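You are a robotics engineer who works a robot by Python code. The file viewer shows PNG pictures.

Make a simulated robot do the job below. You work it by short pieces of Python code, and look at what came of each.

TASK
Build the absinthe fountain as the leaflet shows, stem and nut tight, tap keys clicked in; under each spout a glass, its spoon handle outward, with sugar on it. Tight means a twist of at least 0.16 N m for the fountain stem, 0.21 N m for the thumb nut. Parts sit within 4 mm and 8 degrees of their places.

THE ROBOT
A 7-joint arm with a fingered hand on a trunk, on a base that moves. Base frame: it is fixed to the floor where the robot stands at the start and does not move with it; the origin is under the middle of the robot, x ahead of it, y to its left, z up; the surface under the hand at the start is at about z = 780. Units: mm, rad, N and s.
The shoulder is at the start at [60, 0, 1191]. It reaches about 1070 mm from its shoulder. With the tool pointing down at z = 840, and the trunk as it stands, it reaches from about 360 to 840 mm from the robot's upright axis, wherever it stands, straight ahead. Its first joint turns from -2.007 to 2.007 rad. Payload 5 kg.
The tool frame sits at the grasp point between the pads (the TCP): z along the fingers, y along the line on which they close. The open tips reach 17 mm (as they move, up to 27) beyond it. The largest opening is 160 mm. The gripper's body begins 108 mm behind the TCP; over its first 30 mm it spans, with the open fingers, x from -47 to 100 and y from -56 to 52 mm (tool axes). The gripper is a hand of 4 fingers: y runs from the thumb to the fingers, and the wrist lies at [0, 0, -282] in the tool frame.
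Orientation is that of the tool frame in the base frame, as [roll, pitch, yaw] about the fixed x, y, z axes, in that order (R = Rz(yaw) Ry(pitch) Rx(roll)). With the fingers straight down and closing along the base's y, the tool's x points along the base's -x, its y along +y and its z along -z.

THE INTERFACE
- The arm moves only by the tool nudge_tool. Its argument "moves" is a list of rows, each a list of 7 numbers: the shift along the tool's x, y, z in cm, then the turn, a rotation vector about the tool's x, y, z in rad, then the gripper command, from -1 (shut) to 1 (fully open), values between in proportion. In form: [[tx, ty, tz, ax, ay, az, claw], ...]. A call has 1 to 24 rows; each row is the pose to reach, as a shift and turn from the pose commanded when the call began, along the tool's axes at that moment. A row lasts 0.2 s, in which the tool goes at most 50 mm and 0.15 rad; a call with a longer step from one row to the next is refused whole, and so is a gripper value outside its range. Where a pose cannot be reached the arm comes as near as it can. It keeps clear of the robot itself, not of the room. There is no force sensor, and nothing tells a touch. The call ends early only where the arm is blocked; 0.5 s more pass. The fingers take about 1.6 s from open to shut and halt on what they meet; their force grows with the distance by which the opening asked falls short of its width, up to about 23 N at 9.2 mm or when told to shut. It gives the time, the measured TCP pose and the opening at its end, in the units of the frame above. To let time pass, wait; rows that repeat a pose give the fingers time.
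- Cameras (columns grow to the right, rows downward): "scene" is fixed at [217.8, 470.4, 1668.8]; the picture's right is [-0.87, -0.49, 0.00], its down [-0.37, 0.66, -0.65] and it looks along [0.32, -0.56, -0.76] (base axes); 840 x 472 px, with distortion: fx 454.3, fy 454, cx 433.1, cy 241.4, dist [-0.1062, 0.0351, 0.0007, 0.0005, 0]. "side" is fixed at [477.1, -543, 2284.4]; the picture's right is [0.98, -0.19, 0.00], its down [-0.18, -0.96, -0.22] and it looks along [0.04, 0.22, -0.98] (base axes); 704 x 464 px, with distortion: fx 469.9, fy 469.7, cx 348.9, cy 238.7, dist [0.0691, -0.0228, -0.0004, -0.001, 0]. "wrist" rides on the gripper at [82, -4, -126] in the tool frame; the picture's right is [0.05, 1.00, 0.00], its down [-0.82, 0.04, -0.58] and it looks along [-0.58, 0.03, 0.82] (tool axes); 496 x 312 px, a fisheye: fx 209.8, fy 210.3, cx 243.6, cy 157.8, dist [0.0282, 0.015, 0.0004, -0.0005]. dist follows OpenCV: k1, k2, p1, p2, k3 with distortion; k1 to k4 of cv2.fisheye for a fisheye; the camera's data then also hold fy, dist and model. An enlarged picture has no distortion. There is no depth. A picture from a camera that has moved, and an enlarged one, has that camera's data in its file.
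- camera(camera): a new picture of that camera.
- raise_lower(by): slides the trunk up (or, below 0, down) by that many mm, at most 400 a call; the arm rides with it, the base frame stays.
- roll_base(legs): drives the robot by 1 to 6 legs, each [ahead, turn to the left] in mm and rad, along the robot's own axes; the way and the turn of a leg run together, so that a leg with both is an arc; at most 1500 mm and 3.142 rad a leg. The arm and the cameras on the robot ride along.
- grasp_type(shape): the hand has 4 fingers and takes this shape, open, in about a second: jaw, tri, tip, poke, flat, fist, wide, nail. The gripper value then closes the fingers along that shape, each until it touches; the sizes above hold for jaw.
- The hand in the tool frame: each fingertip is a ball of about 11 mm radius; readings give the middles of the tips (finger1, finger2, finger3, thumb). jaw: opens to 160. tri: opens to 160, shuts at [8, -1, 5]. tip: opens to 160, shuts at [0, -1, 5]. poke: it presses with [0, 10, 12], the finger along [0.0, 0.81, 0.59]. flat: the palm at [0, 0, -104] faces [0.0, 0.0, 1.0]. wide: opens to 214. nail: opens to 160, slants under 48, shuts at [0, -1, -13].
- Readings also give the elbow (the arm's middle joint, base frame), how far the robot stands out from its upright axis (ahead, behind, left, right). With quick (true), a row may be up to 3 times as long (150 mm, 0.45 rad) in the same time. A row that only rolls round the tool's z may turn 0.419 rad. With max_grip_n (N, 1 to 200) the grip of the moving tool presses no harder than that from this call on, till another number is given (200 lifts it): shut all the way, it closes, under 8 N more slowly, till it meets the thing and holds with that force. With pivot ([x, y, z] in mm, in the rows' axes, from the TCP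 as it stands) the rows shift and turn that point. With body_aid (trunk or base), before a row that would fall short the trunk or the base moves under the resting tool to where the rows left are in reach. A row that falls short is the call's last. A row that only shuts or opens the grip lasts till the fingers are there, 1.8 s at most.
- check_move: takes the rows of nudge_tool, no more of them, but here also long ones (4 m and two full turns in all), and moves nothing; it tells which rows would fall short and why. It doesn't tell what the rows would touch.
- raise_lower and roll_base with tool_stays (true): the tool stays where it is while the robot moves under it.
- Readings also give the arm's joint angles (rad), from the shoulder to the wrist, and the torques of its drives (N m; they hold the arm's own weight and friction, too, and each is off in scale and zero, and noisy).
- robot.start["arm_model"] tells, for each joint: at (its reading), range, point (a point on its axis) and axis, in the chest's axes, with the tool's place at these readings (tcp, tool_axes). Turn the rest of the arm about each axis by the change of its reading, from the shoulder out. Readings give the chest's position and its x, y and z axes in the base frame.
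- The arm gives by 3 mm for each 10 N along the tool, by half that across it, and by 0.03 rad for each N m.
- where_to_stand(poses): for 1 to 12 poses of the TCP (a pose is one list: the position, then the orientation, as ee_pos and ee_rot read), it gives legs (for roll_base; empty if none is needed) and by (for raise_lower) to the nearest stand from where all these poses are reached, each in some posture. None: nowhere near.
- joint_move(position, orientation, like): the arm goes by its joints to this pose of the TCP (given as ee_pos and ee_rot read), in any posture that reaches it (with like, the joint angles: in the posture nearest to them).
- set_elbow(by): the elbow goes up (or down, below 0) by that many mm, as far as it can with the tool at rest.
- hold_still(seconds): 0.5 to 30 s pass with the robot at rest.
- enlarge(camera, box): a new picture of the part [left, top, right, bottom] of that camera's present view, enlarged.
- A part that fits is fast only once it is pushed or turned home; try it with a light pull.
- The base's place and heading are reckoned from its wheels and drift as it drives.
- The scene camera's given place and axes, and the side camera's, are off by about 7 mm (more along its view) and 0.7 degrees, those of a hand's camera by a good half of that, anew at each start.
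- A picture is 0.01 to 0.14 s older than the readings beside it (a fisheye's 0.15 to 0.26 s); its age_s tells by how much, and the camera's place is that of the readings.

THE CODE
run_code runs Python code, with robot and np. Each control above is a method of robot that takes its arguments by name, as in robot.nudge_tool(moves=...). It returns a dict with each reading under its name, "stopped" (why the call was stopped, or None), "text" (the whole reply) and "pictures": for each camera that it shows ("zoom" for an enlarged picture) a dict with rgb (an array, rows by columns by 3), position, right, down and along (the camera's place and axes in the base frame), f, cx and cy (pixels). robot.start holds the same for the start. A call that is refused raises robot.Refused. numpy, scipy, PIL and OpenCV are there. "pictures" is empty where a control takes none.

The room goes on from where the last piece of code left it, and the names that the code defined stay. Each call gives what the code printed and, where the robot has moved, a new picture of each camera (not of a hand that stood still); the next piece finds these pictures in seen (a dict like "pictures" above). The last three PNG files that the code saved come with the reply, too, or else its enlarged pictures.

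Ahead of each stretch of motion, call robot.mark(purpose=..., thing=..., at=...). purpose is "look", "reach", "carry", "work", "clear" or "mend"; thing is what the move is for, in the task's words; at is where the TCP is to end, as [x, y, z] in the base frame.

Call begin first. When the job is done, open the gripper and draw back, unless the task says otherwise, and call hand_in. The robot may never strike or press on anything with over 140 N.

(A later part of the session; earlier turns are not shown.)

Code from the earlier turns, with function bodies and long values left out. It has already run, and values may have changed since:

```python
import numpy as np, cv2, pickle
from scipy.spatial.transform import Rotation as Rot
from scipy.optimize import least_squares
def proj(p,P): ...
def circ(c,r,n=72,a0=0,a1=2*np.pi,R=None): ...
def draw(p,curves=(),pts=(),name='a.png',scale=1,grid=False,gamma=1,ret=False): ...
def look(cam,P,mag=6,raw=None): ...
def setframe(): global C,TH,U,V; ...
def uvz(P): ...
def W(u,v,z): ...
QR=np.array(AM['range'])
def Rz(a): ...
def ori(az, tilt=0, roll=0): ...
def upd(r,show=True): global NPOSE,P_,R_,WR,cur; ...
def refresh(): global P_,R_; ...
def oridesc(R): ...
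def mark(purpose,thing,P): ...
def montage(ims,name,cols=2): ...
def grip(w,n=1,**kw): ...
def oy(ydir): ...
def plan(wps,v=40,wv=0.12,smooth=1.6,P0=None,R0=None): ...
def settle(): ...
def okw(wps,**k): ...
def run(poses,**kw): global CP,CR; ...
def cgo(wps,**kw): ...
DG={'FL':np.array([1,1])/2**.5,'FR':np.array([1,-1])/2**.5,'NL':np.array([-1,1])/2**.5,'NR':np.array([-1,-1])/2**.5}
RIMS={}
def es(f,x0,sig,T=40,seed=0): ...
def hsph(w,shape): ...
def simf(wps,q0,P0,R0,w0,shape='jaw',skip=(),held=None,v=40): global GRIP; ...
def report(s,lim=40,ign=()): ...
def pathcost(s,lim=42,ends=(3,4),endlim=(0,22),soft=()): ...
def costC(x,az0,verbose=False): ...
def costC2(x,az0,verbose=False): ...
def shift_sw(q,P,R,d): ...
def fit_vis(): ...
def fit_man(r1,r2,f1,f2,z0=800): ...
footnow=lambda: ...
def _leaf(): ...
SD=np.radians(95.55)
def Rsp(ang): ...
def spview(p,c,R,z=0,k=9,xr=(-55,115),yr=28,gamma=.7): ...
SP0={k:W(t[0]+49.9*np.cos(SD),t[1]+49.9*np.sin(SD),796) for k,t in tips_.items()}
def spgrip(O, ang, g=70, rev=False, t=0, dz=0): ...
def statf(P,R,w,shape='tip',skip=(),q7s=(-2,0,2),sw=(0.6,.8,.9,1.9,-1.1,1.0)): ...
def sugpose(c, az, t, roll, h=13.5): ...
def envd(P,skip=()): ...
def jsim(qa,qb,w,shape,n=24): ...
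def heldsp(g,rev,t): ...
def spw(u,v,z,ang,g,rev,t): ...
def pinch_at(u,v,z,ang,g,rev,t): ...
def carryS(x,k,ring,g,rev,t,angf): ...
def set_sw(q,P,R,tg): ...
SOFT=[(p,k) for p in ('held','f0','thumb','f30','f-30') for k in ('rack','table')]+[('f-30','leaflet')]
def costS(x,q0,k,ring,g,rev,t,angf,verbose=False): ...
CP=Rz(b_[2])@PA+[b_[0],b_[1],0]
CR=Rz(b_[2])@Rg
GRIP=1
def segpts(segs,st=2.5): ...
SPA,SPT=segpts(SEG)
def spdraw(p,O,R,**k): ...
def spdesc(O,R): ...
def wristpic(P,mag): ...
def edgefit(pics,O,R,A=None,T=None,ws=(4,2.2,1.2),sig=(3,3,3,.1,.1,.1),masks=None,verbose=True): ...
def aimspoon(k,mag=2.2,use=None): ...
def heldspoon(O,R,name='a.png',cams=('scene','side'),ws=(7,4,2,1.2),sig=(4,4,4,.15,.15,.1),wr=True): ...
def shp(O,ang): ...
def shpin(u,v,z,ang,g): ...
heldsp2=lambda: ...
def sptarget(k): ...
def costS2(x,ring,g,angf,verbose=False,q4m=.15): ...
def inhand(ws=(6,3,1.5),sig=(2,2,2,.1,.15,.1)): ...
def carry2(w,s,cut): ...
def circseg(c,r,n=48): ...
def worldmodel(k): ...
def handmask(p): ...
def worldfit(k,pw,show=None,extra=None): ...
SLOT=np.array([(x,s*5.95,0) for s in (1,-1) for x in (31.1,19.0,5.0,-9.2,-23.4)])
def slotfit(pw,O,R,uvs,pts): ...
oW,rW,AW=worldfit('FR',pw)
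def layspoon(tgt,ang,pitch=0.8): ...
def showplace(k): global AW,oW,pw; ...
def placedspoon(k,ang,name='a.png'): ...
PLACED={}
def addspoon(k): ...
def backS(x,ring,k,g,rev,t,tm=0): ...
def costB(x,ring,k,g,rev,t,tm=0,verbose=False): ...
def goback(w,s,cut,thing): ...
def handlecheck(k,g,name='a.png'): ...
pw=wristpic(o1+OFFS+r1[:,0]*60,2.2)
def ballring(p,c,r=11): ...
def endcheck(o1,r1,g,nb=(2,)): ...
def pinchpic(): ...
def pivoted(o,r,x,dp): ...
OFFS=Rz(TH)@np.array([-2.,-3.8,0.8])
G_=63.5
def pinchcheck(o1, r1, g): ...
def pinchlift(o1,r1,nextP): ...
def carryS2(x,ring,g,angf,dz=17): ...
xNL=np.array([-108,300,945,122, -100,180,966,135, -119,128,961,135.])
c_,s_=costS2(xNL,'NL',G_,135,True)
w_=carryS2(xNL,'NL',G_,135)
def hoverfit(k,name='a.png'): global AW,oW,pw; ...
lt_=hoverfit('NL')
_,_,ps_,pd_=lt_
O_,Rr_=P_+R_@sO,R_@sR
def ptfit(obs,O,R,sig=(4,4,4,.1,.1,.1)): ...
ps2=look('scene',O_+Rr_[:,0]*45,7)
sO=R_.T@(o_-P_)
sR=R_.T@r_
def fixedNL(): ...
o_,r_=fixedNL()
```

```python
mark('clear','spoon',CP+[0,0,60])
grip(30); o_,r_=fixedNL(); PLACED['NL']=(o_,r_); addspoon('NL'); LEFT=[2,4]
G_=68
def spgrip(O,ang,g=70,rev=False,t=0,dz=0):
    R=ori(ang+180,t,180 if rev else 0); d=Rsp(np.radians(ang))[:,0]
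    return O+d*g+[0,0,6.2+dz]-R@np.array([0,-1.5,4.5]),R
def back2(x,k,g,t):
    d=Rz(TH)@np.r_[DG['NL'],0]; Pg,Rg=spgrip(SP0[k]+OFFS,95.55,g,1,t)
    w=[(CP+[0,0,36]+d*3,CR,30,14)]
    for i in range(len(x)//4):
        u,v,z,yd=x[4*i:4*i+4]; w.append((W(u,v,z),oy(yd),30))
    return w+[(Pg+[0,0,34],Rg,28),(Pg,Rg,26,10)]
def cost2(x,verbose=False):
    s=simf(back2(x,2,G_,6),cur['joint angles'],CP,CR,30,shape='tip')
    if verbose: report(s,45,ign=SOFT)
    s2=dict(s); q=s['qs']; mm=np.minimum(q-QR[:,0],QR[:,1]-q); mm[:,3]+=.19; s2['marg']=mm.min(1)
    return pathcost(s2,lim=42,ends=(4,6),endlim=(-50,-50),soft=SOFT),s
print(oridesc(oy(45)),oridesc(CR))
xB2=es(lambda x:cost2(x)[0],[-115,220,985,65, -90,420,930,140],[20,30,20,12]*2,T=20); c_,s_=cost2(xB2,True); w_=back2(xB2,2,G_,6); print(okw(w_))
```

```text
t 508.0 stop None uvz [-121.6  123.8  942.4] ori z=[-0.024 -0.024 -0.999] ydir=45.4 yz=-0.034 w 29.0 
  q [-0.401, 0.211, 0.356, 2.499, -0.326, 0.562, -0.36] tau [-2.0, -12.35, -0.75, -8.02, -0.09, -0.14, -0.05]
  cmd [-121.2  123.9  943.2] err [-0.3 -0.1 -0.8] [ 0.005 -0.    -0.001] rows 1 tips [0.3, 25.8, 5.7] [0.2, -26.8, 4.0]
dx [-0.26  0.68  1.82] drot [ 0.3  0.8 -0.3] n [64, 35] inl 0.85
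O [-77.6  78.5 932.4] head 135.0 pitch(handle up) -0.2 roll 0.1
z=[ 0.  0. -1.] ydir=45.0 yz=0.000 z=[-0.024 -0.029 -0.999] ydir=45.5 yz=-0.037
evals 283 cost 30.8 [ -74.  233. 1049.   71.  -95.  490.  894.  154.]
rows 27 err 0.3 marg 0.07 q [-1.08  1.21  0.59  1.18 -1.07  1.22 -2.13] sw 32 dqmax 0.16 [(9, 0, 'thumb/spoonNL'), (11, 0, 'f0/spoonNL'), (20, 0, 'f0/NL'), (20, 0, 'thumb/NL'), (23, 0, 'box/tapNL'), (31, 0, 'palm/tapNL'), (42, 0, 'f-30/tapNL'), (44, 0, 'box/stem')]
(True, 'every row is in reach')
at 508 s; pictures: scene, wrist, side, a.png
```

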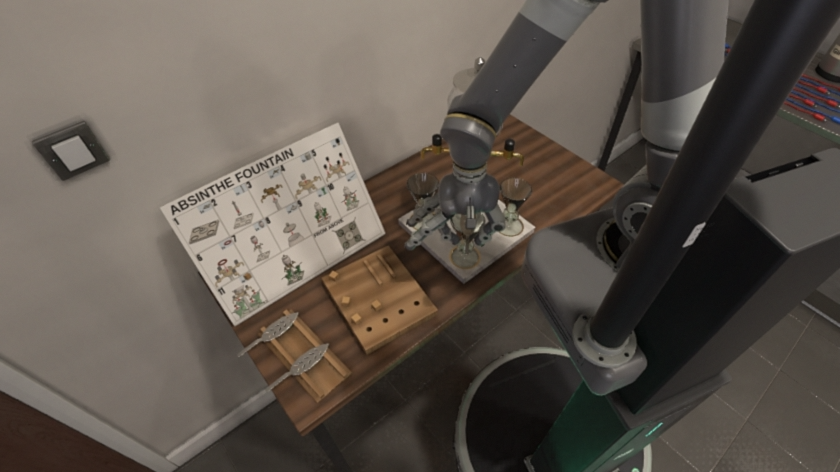

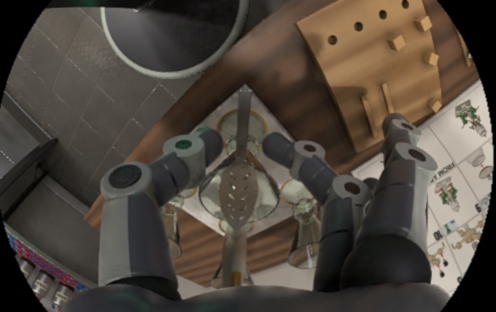

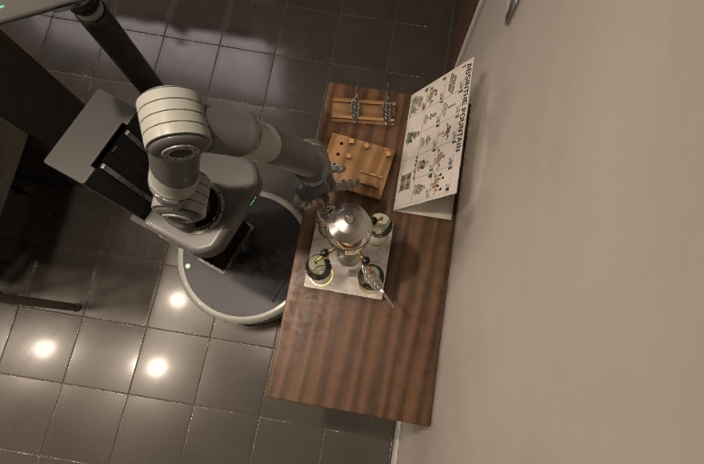

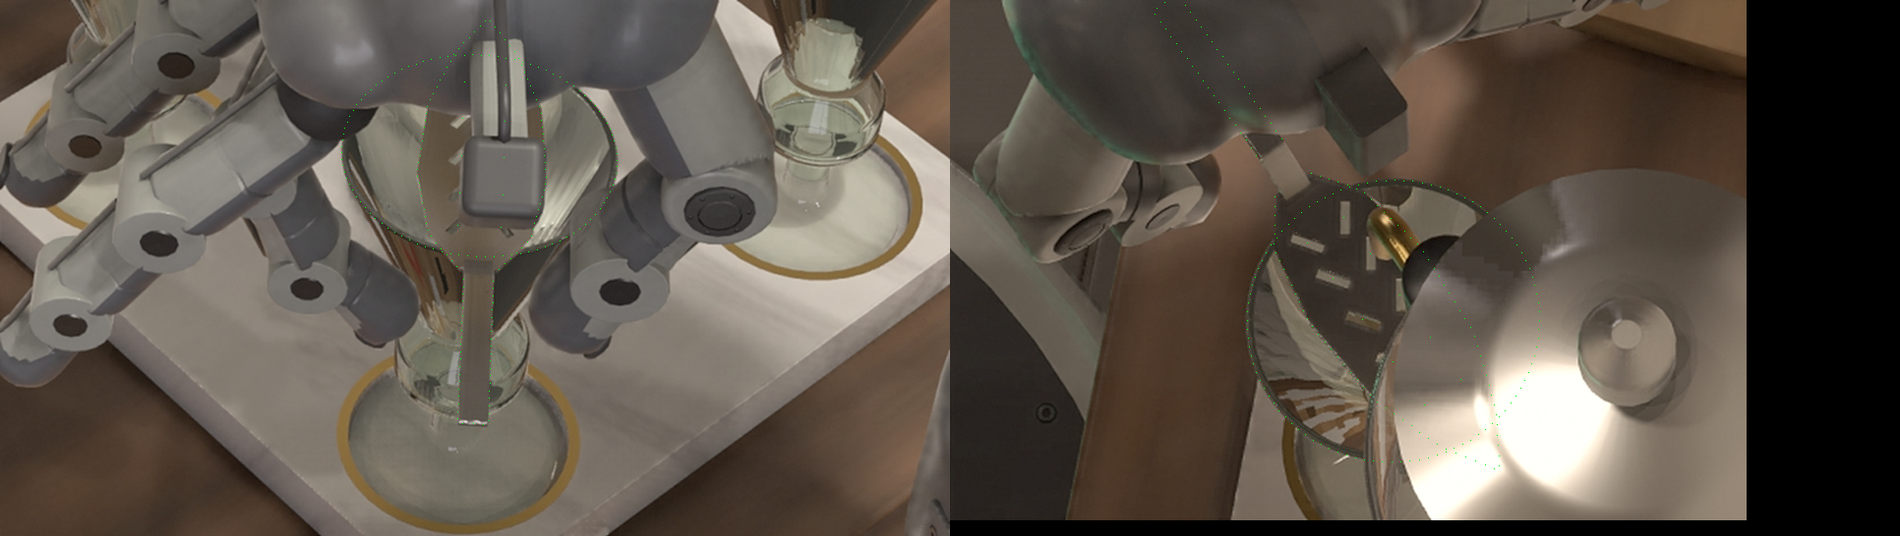

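```python
xB2=np.array([-100,240,1000,71, -92,470,905,152.]); G_=66
w_=back2(xB2,2,G_,8); s_=simf(w_,cur['joint angles'],CP,CR,30,shape='tip'); report(s_,45,ign=SOFT)
assert s_['marg'].min()>.04
goback(w_,s_,8,'spoon')
h_=pinchcheck(SP0[2],Rsp(SD),G_)
```

```text
rows 27 err 0.3 marg 0.07 q [-1.1   1.23  0.59  1.15 -1.09  1.28 -2.15] sw 32 dqmax 0.16 [(9, 0, 'thumb/spoonNL'), (11, 0, 'f0/spoonNL'), (20, 0, 'f0/NL'), (20, 0, 'thumb/NL'), (23, 0, 'box/tapNL'), (31, 0, 'palm/tapNL'), (42, 0, 'f-30/tapNL'), (44, 0, 'box/stem')]
t 510.1 stop None uvz [-98.7 259.6 992.7] ori z=[ 0.     0.002 -1.   ] ydir=77.6 yz=0.002 w 29.0 
  q [-0.532, 0.265, 0.536, 2.244, -0.417, 0.791, -0.681] tau [-1.09, -14.44, -0.48, -9.78, -0.16, -0.18, -0.03]
  cmd [-99.4 258.3 992.4] err [0.7 1.2 0.3] [ 0.002 -0.     0.002] rows 8 tips [0.2, 24.2, 6.7] [0.2, -26.8, 4.0]
pred [-0.54  0.26  0.54  2.25 -0.42  0.79 -0.68]
t 514.2 stop None uvz [-76.3 571.6 806.8] ori z=[ 0.016 -0.141 -0.99 ] ydir=-174.4 yz=-0.003 w 27.0 
  q [-1.107, 1.222, 0.574, 1.155, -1.075, 1.278, -2.147] tau [-1.29, -32.45, 3.93, -9.44, -0.1, 0.02, -0.12]
  cmd [-74.7 570.5 807.5] err [-1.6  1.  -0.7] [-0.002 -0.003  0.   ] rows 19 tips [0.0, 24.1, 6.9] [0.0, -25.1, 3.9]
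handle mid in tool [ 2.3 -4.9  3.9] tips [0.0, 24.1, 6.9] [0.0, -25.1, 3.9]
at 515 s; pictures: scene, wrist, side, a.png
```

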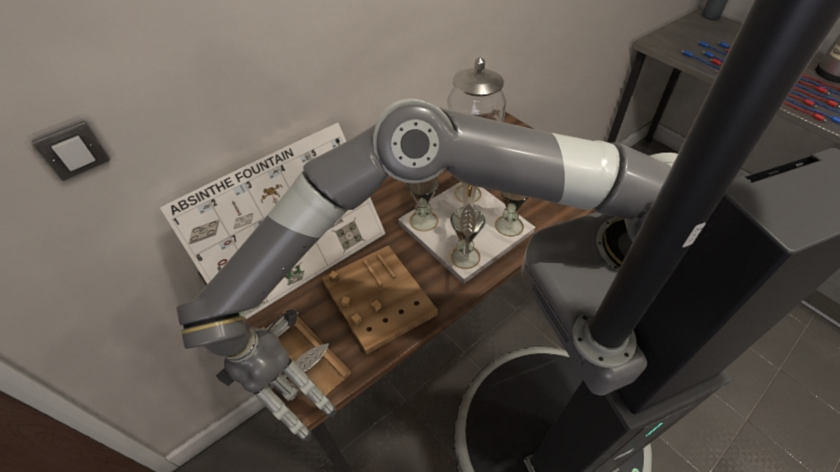

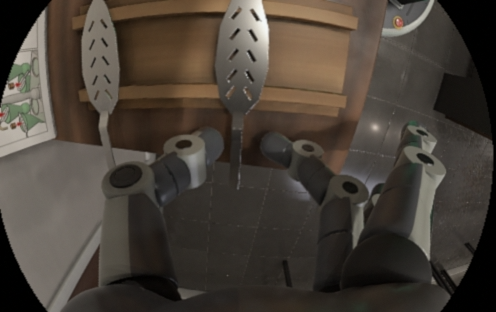

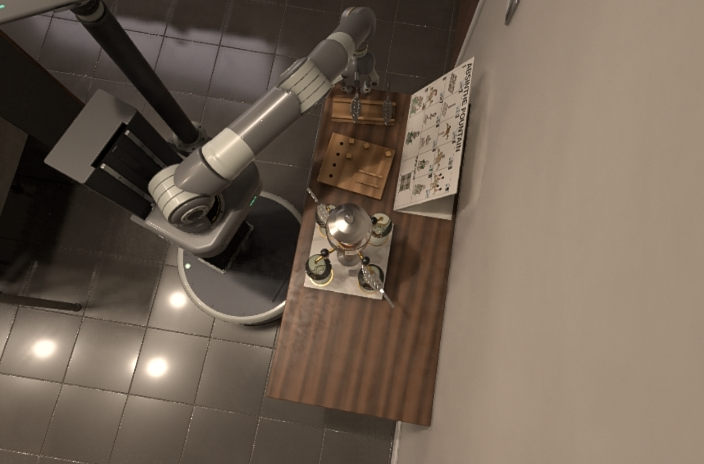

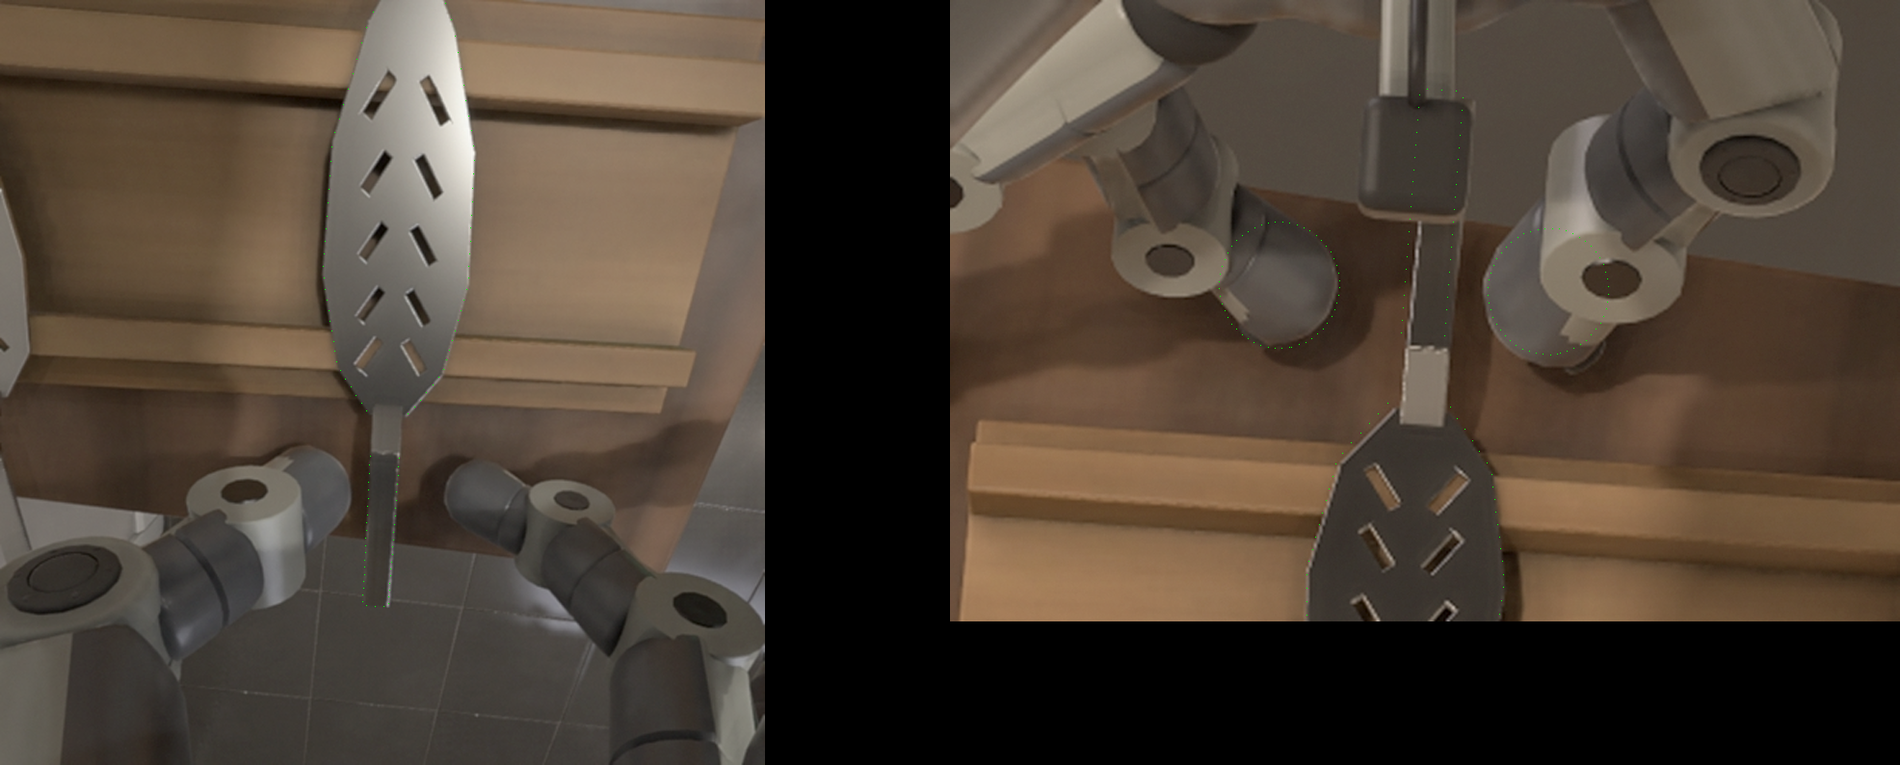

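```python
hw_=P_+R_@h_
Pq=CP+R_@[h_[0]+.5,h_[1]+1.6,h_[2]-4.3]+.4*(P_-CP)
run([(Pq,CR,GRIP)],alpha=0); h2_=R_.T@(hw_-P_); print('handle in tool',h2_.round(1)); hs_=None
if abs(h2_[1]+1.5)<2.6 and 2.6<h2_[2]<5.9:
    hs_=pinchlift(SP0[2],Rsp(SD),spgrip(sptarget('FL'),45,G_,1,10)[0])
```

```text
t 515.2 stop None uvz [-72.3 569.5 807.5] ori z=[ 0.016 -0.14  -0.99 ] ydir=-174.5 yz=-0.003 w 27.0 
  q [-1.1, 1.218, 0.574, 1.157, -1.075, 1.276, -2.15] tau [-1.91, -32.03, 4.33, -9.88, -0.05, 0.18, -0.09]
  cmd [-72.2 568.9 807.7] err [-0.1  0.6 -0.2] [-0.    -0.002 -0.001] rows 1 tips [0.0, 24.1, 6.9] [0.0, -25.1, 3.9]
handle in tool [-0.5 -1.2  4.5]
t 517.1 stop None uvz [-72.8 569.8 807.5] ori z=[ 0.016 -0.141 -0.99 ] ydir=-174.5 yz=-0.003 w 8.8 
  q [-1.1, 1.22, 0.574, 1.157, -1.075, 1.276, -2.15] tau [-1.82, -31.61, 4.2, -10.17, -0.25, 0.18, -0.09]
  cmd [-72.2 568.9 807.7] err [-0.6  0.9 -0.2] [-0.001 -0.002 -0.001] rows 3 tips [0.3, 9.5, 3.7] [0.1, -15.0, 3.1]
[[30.0, 109.0, -1.5], [0.3, 9.5, 3.7], [-30.2, 110.3, -3.2], [0.1, -15.0, 3.1]]
t 518.9 stop None uvz [-72.2 569.2 836.8] ori z=[ 0.016 -0.14  -0.99 ] ydir=-174.4 yz=-0.003 w 8.8 
  q [-1.093, 1.168, 0.581, 1.178, -1.065, 1.309, -2.169] tau [-1.82, -31.76, 4.06, -9.76, -0.15, 0.31, -0.1]
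  cmd [-72.2 568.9 837.7] err [-0.   0.3 -0.9] [-0.    -0.002  0.   ] rows 7 tips [0.3, 9.5, 3.7] [0.1, -15.0, 3.1]
8.8 [[30.0, 95.0, 3.9], [0.3, 9.5, 3.7], [-29.8, 96.5, 3.9], [0.1, -15.0, 3.1]]
dx [-0.74 -1.06 -2.29] drot [-0.8 -0.8 -0. ] n [85, 110] inl 0.84
fixed: O [-63.6 507.7 820.7] head 95.5 pitch(handle up) 3.7 roll -0.8
dx [-2.8   1.47  2.6 ] drot [-0.1  0.9  0.1] n [117] inl 0.87
wrist: O [-64.8 504.6 823.1] head 95.6 pitch(handle up) 2.8 roll -0.9
at 519 s; pictures: scene, wrist, side, b.png, a.png
```

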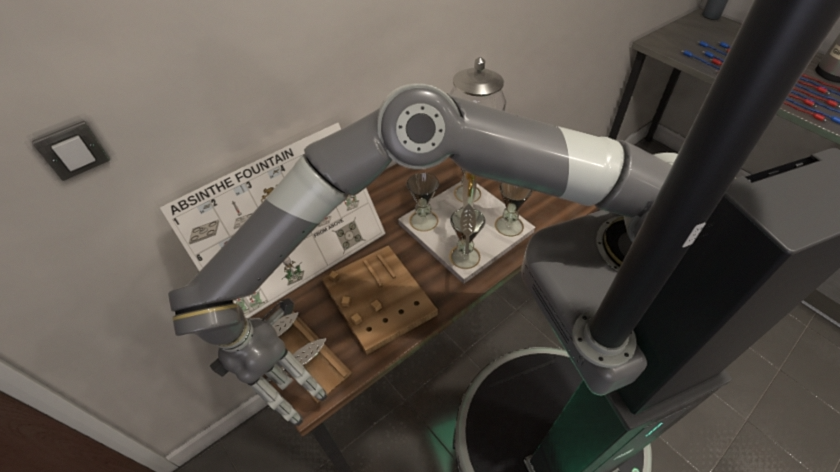

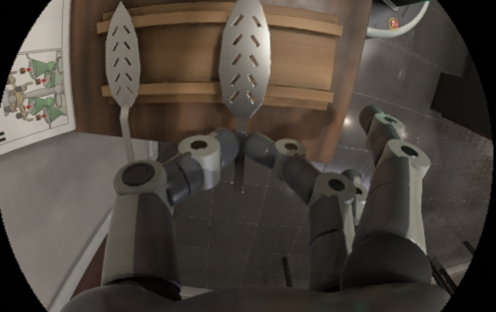

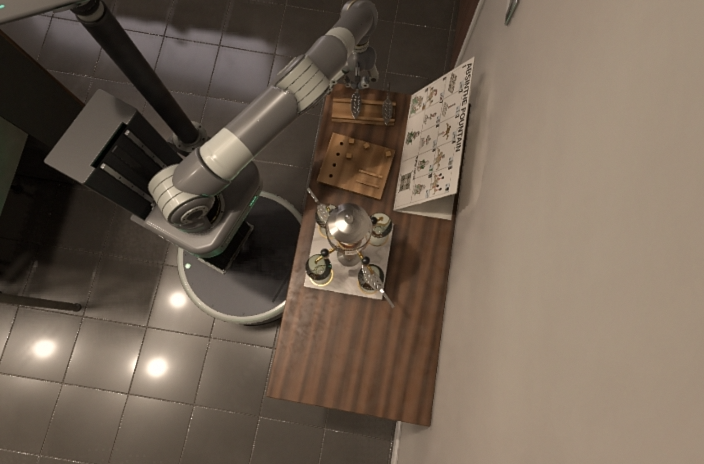

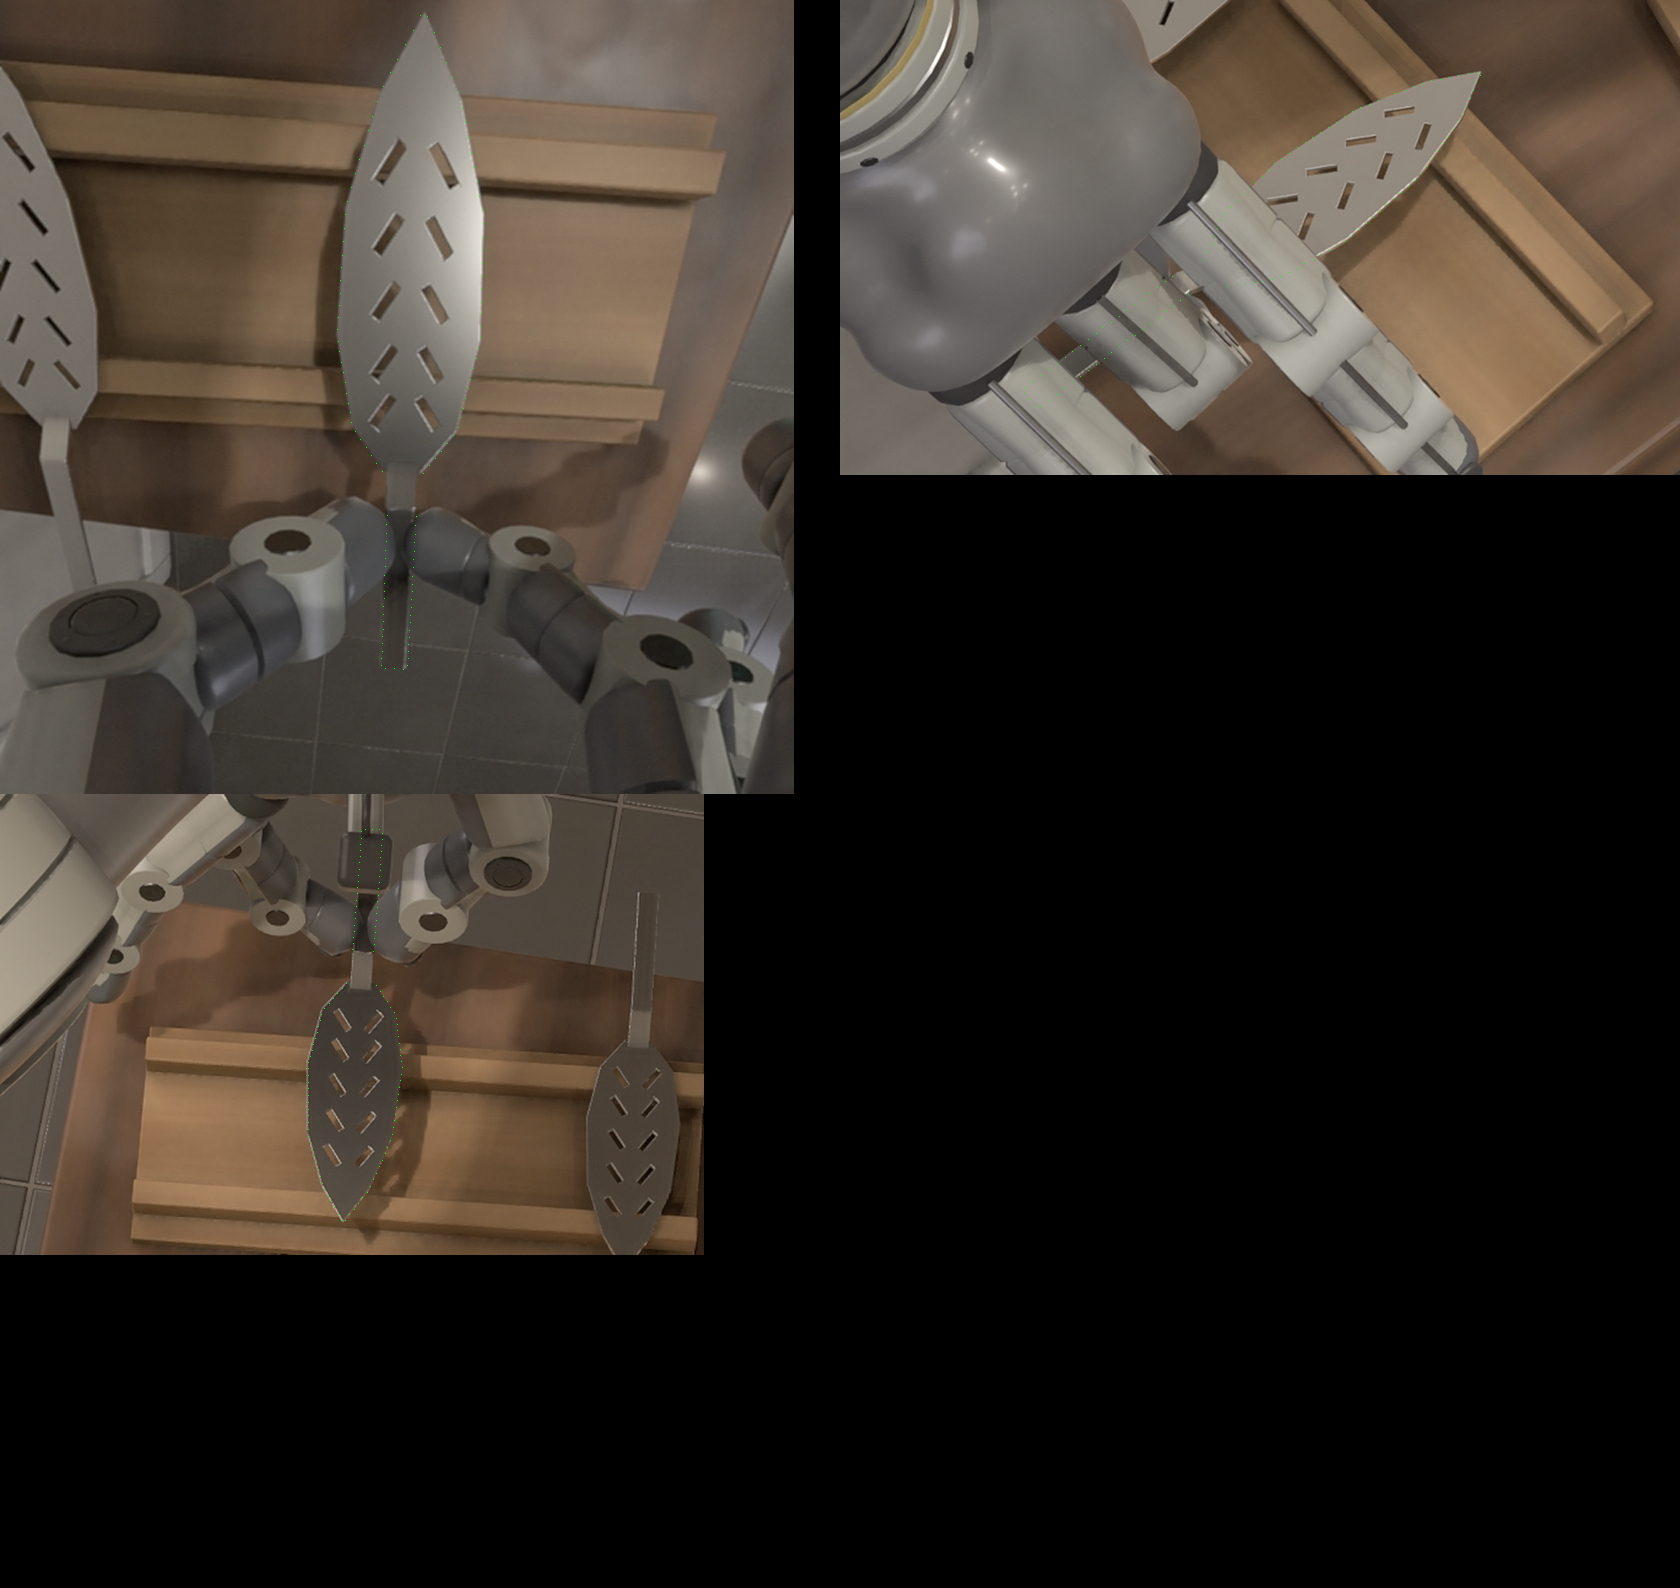

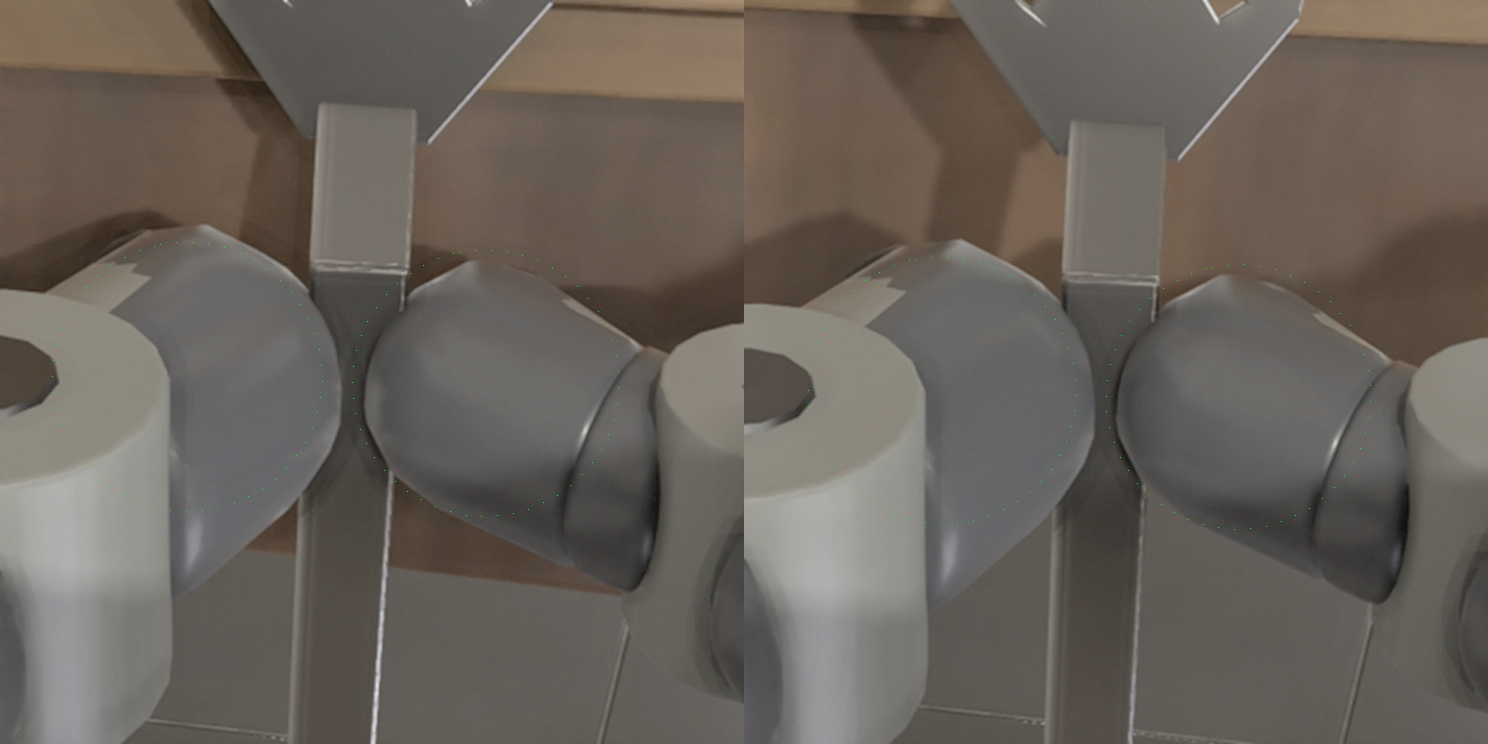

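```python
import inspect
sO=R_.T@(hs_[0]+OFFS-P_); sR=R_.T@hs_[1]
print(sO.round(1),spdesc(P_+R_@sO,R_@sR))
Pf,Rf=shp(sptarget('FL')+[0,0,17],45); print(uvz(Pf).round(1),oridesc(Rf))
Pf0,Rf0=shp(sptarget('FL'),45)
for P in (Pf,Pf0):
    for o in statf(P,Rf,8): print(o)
x0=np.array([-20,470,985,85, 120,300,985,60, 160,190,975,45.])
c,s=costS2(x0,'FL',G_,45,verbose=True); print(c)
```

```text
[62.7 -0.4 24.5] O [-65.6 503.9 821.5] head 95.5 pitch(handle up) 3.7 roll -0.8
[125.2 125.9 959.2] z=[-0.152 -0.137 -0.979] ydir=135.0 yz=0.011
(array([-0.03,  0.89,  0.87,  1.6 , -1.17,  1.46, -1.99]), 0.97, 36, [(24, 'f0/FL'), (25, 'thumb/FL'), (27, 'cam/tapFL')])
(array([-0.03,  0.91,  0.85,  1.6 , -1.18,  1.43, -1.97]), 0.96, 37, [(15, 'cam/tapFL'), (18, 'f0/FL'), (18, 'fore/stem')])
rows 24 err 0.3 marg 0.74 q [-0.29  0.74  0.45  1.6  -0.79  1.29 -2.15] sw 17 dqmax 0.06 [(16, 23, 'held/FL'), (24, 23, 'f0/FL'), (25, 23, 'thumb/FL'), (27, 23, 'cam/tapFL'), (33, 19, 'held/tapFL'), (35, 23, 'cam/stem'), (38, 18, 'held/leaflet'), (38, 18, 'thumb/leaflet'), (43, 23, 'held/stem')]
31.912602032620295
at 519 s; pictures: none, as the robot has not moved
```

```python
f=lambda x:costS2(x,'FL',G_,45)[0]
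x=es(f,[-30,470,930,85, 90,250,985,60, 130,145,975,45.],[20,25,15,8]*3,T=45)
c,s=costS2(x,'FL',G_,45,verbose=True)
w=carryS2(x,'FL',G_,45); ps=plan(w,40,.135,2.2,CP,CR)
j=s['names'].index('FL')
for i,(P,R,g) in enumerate(ps):
    m=(s['row']==i); mh=m&(s['lab']=='held')
    print(i,uvz(P).round(0),uvz(P+R@sO).round(0),'held/FL %.0f'%s['M'][j][mh].min(),'min %.0f'%s['M'][:,m].min(),s['qs'][i+1].round(2))
```

```text
evals 850 cost 21.3 [ 12. 403. 916.  80.  58. 336. 929.  70. 132. 123. 944.  44.]
rows 20 err 0.2 marg 0.82 q [-0.28  0.74  0.46  1.6  -0.8   1.29 -2.14] sw 18 dqmax 0.06 [(8, 15, 'held/FL'), (24, 19, 'f0/FL'), (25, 19, 'thumb/FL'), (27, 19, 'cam/tapFL'), (35, 19, 'cam/stem'), (43, 19, 'held/stem')]
0 [-72. 569. 840.] [-65. 504. 825.] held/FL 368 min 12 [-1.09  1.17  0.58  1.17 -1.06  1.32 -2.18]
1 [-72. 568. 854.] [-65. 503. 839.] held/FL 368 min 27 [-1.09  1.14  0.59  1.18 -1.06  1.33 -2.18]
2 [-64. 552. 869.] [-59. 487. 854.] held/FL 352 min 41 [-1.06  1.1   0.59  1.23 -1.05  1.34 -2.18]
3 [-51. 526. 879.] [-49. 461. 865.] held/FL 323 min 47 [-1.    1.06  0.59  1.29 -1.04  1.33 -2.16]
4 [-37. 500. 889.] [-38. 434. 876.] held/FL 293 min 54 [-0.95  1.02  0.59  1.34 -1.02  1.33 -2.15]
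5 [-24. 473. 900.] [-28. 407. 887.] held/FL 264 min 65 [-0.9   0.98  0.59  1.39 -1.01  1.33 -2.14]
6 [-10. 447. 910.] [-17. 381. 898.] held/FL 235 min 77 [-0.85  0.94  0.58  1.43 -0.99  1.33 -2.14]
7 [  3. 420. 920.] [ -7. 355. 909.] held/FL 206 min 86 [-0.8   0.91  0.58  1.46 -0.98  1.34 -2.15]
8 [ 18. 394. 929.] [  5. 329. 917.] held/FL 179 min 90 [-0.75  0.88  0.57  1.49 -0.96  1.34 -2.15]
9 [ 36. 369. 934.] [ 18. 305. 923.] held/FL 153 min 96 [-0.7   0.86  0.56  1.5  -0.94  1.34 -2.15]
10 [ 53. 343. 939.] [ 32. 280. 928.] held/FL 127 min 94 [-0.65  0.85  0.55  1.51 -0.93  1.34 -2.15]
11 [ 66. 315. 942.] [ 40. 253. 931.] held/FL 101 min 85 [-0.6   0.83  0.54  1.53 -0.91  1.33 -2.14]
12 [ 76. 285. 944.] [ 47. 225. 933.] held/FL 75 min 75 [-0.55  0.81  0.53  1.55 -0.89  1.32 -2.13]
13 [ 86. 255. 946.] [ 54. 198. 935.] held/FL 50 min 50 [-0.49  0.79  0.52  1.57 -0.87  1.3  -2.12]
14 [ 97. 226. 948.] [ 60. 170. 937.] held/FL 27 min 27 [-0.44  0.78  0.51  1.59 -0.85  1.3  -2.12]
15 [107. 196. 950.] [ 67. 143. 939.] held/FL 8 min 8 [-0.39  0.77  0.5   1.59 -0.84  1.29 -2.13]
16 [117. 166. 953.] [ 74. 116. 941.] held/FL 9 min 9 [-0.35  0.76  0.48  1.59 -0.82  1.29 -2.13]
17 [127. 138. 955.] [ 81.  90. 944.] held/FL 11 min 11 [-0.3   0.76  0.47  1.58 -0.81  1.3  -2.14]
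18 [127. 126. 958.] [ 80.  79. 947.] held/FL 15 min 15 [-0.28  0.75  0.46  1.59 -0.8   1.3  -2.14]
19 [125. 126. 959.] [ 78.  79. 948.] held/FL 16 min 16 [-0.28  0.74  0.46  1.6  -0.8   1.29 -2.14]
at 519 s; pictures: none, as the robot has not moved
```

```python
x=np.array([0,430,925,82, 72,290,962,63, 126,140,968,45.])
c,s=costS2(x,'FL',G_,45,verbose=True)
w=carryS2(x,'FL',G_,45); ps=plan(w,40,.135,2.2,CP,CR)
j=s['names'].index('FL')
for i,(P,R,g) in enumerate(ps):
    m=(s['row']==i); mh=m&(s['lab']=='held')
    print(i,uvz(P).round(0),uvz(P+R@sO).round(0),'held/FL %.0f'%s['M'][j][mh].min(),'min %.0f'%s['M'][:,m].min())
print(okw(w))
```

```text
rows 21 err 0.4 marg 0.82 q [-0.28  0.74  0.46  1.6  -0.8   1.29 -2.15] sw 17 dqmax 0.06 [(16, 20, 'held/FL'), (24, 20, 'f0/FL'), (25, 20, 'thumb/FL'), (27, 20, 'cam/tapFL'), (31, 17, 'held/tapFL'), (35, 20, 'cam/stem'), (43, 20, 'held/stem')]
0 [-72. 569. 840.] [-65. 504. 824.] held/FL 368 min 12
1 [-72. 568. 854.] [-65. 503. 838.] held/FL 369 min 26
2 [-65. 555. 870.] [-60. 490. 855.] held/FL 354 min 42
3 [-52. 531. 883.] [-50. 465. 868.] held/FL 326 min 53
4 [-40. 506. 896.] [-40. 440. 882.] held/FL 298 min 61
5 [-27. 482. 909.] [-30. 416. 896.] held/FL 270 min 75
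6 [-14. 457. 922.] [-20. 391. 910.] held/FL 243 min 89
7 [ -1. 432. 934.] [-10. 366. 923.] held/FL 217 min 102
8 [ 12. 406. 943.] [ -0. 341. 931.] held/FL 191 min 105
9 [ 26. 380. 950.] [  9. 315. 938.] held/FL 166 min 111
10 [ 40. 353. 957.] [ 19. 290. 945.] held/FL 141 min 114
11 [ 53. 326. 964.] [ 29. 265. 952.] held/FL 118 min 106
12 [ 67. 300. 970.] [ 38. 240. 959.] held/FL 96 min 96
13 [ 79. 272. 974.] [ 46. 214. 963.] held/FL 75 min 75
14 [ 89. 243. 975.] [ 53. 187. 964.] held/FL 55 min 55
15 [ 99. 214. 976.] [ 61. 160. 965.] held/FL 39 min 39
16 [110. 185. 977.] [ 68. 134. 966.] held/FL 34 min 34
17 [120. 157. 978.] [ 75. 108. 967.] held/FL 35 min 31
18 [125. 136. 972.] [ 79.  89. 961.] held/FL 28 min 28
19 [125. 127. 961.] [ 79.  80. 950.] held/FL 17 min 17
20 [125. 126. 959.] [ 78.  79. 948.] held/FL 16 min 16
(True, 'every row is in reach')
at 519 s; pictures: scene, wrist, side
```

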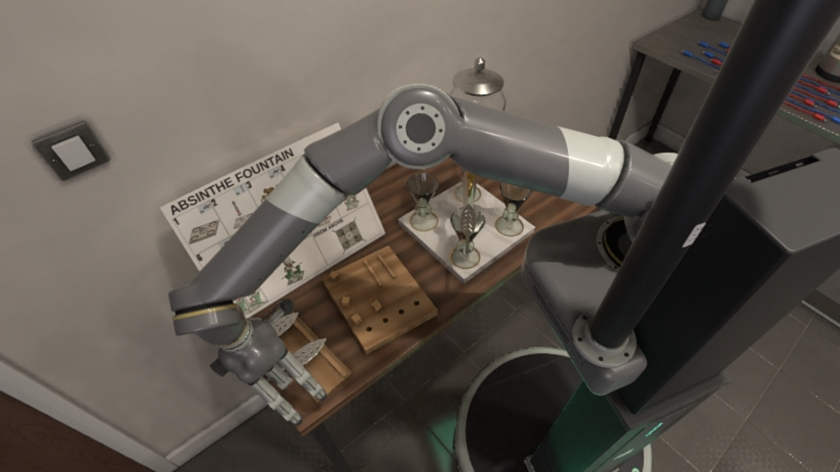

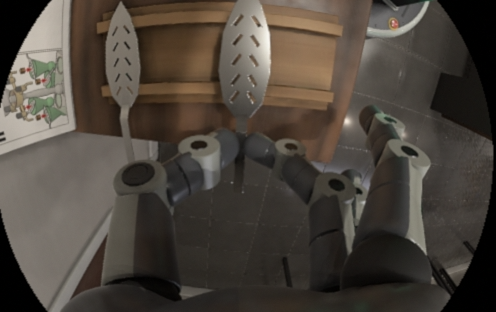

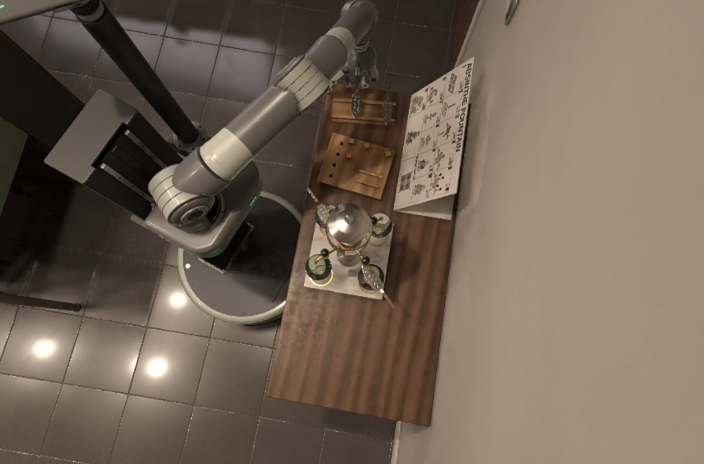

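```python
ih0=inhand(); print(ih0)
mark('carry','spoon',w[-1][0])
ok=carry2(w,s,12); print(ok)
if ok:
    O,R=P_+R_@sO,R_@sR; print('reading',spdesc(O,R))
    hs_=heldspoon(O-OFFS,R)
```

```text
(array([1.169, 1.197, 0.03 ]), array([ 0.936, -1.001,  0.265]))
t 522.3 stop None uvz [ 53.9 324.6 963.7] ori z=[-0.09  -0.183 -0.979] ydir=158.1 yz=0.015 w 8.8 
  q [-0.6, 0.799, 0.572, 1.532, -0.911, 1.372, -2.152] tau [-1.33, -26.0, 2.21, -10.94, -0.16, 0.44, -0.04]
  cmd [ 53.4 326.4 963.7] err [ 0.5 -1.8  0. ] [0.002 0.004 0.004] rows 12 tips [0.3, 9.5, 3.7] [0.1, -15.0, 3.1]
pred [-0.62  0.79  0.56  1.54 -0.9   1.37 -2.15] in hand [ 1.2 -0.9 -0.2] [-0.3 -1.5  0.9]
t 524.6 stop None uvz [125.4 125.4 955.7] ori z=[-0.151 -0.136 -0.979] ydir=135.1 yz=0.011 w 3.3 
  q [-0.274, 0.749, 0.469, 1.6, -0.806, 1.286, -2.14] tau [-1.98, -26.18, 1.56, -10.83, -0.12, 0.4, -0.21]
  cmd [125.2 125.9 959.2] err [ 0.2 -0.4 -3.5] [ 0.002 -0.001  0.002] rows 9 tips [-0.1, 7.0, 5.1] [-0.3, -13.2, 3.9]
True
reading O [ 78.7  78.4 944.5] head 45.1 pitch(handle up) 0.1 roll -0.0
dx [-0.24 -1.79 -5.34] drot [12.7  1.6 -1.2] n [91, 93] inl 0.57
fixed: O [ 81.8  80.8 938.4] head 44.1 pitch(handle up) -1.7 roll 12.6
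dx [ 0.38  0.01 -5.11] drot [-15.   -0.9  -4.2] n [120] inl 0.69
wrist: O [ 81.2  81.7 933.4] head 39.9 pitch(handle up) -1.1 roll -2.5
at 525 s; pictures: scene, wrist, side, a.png
```

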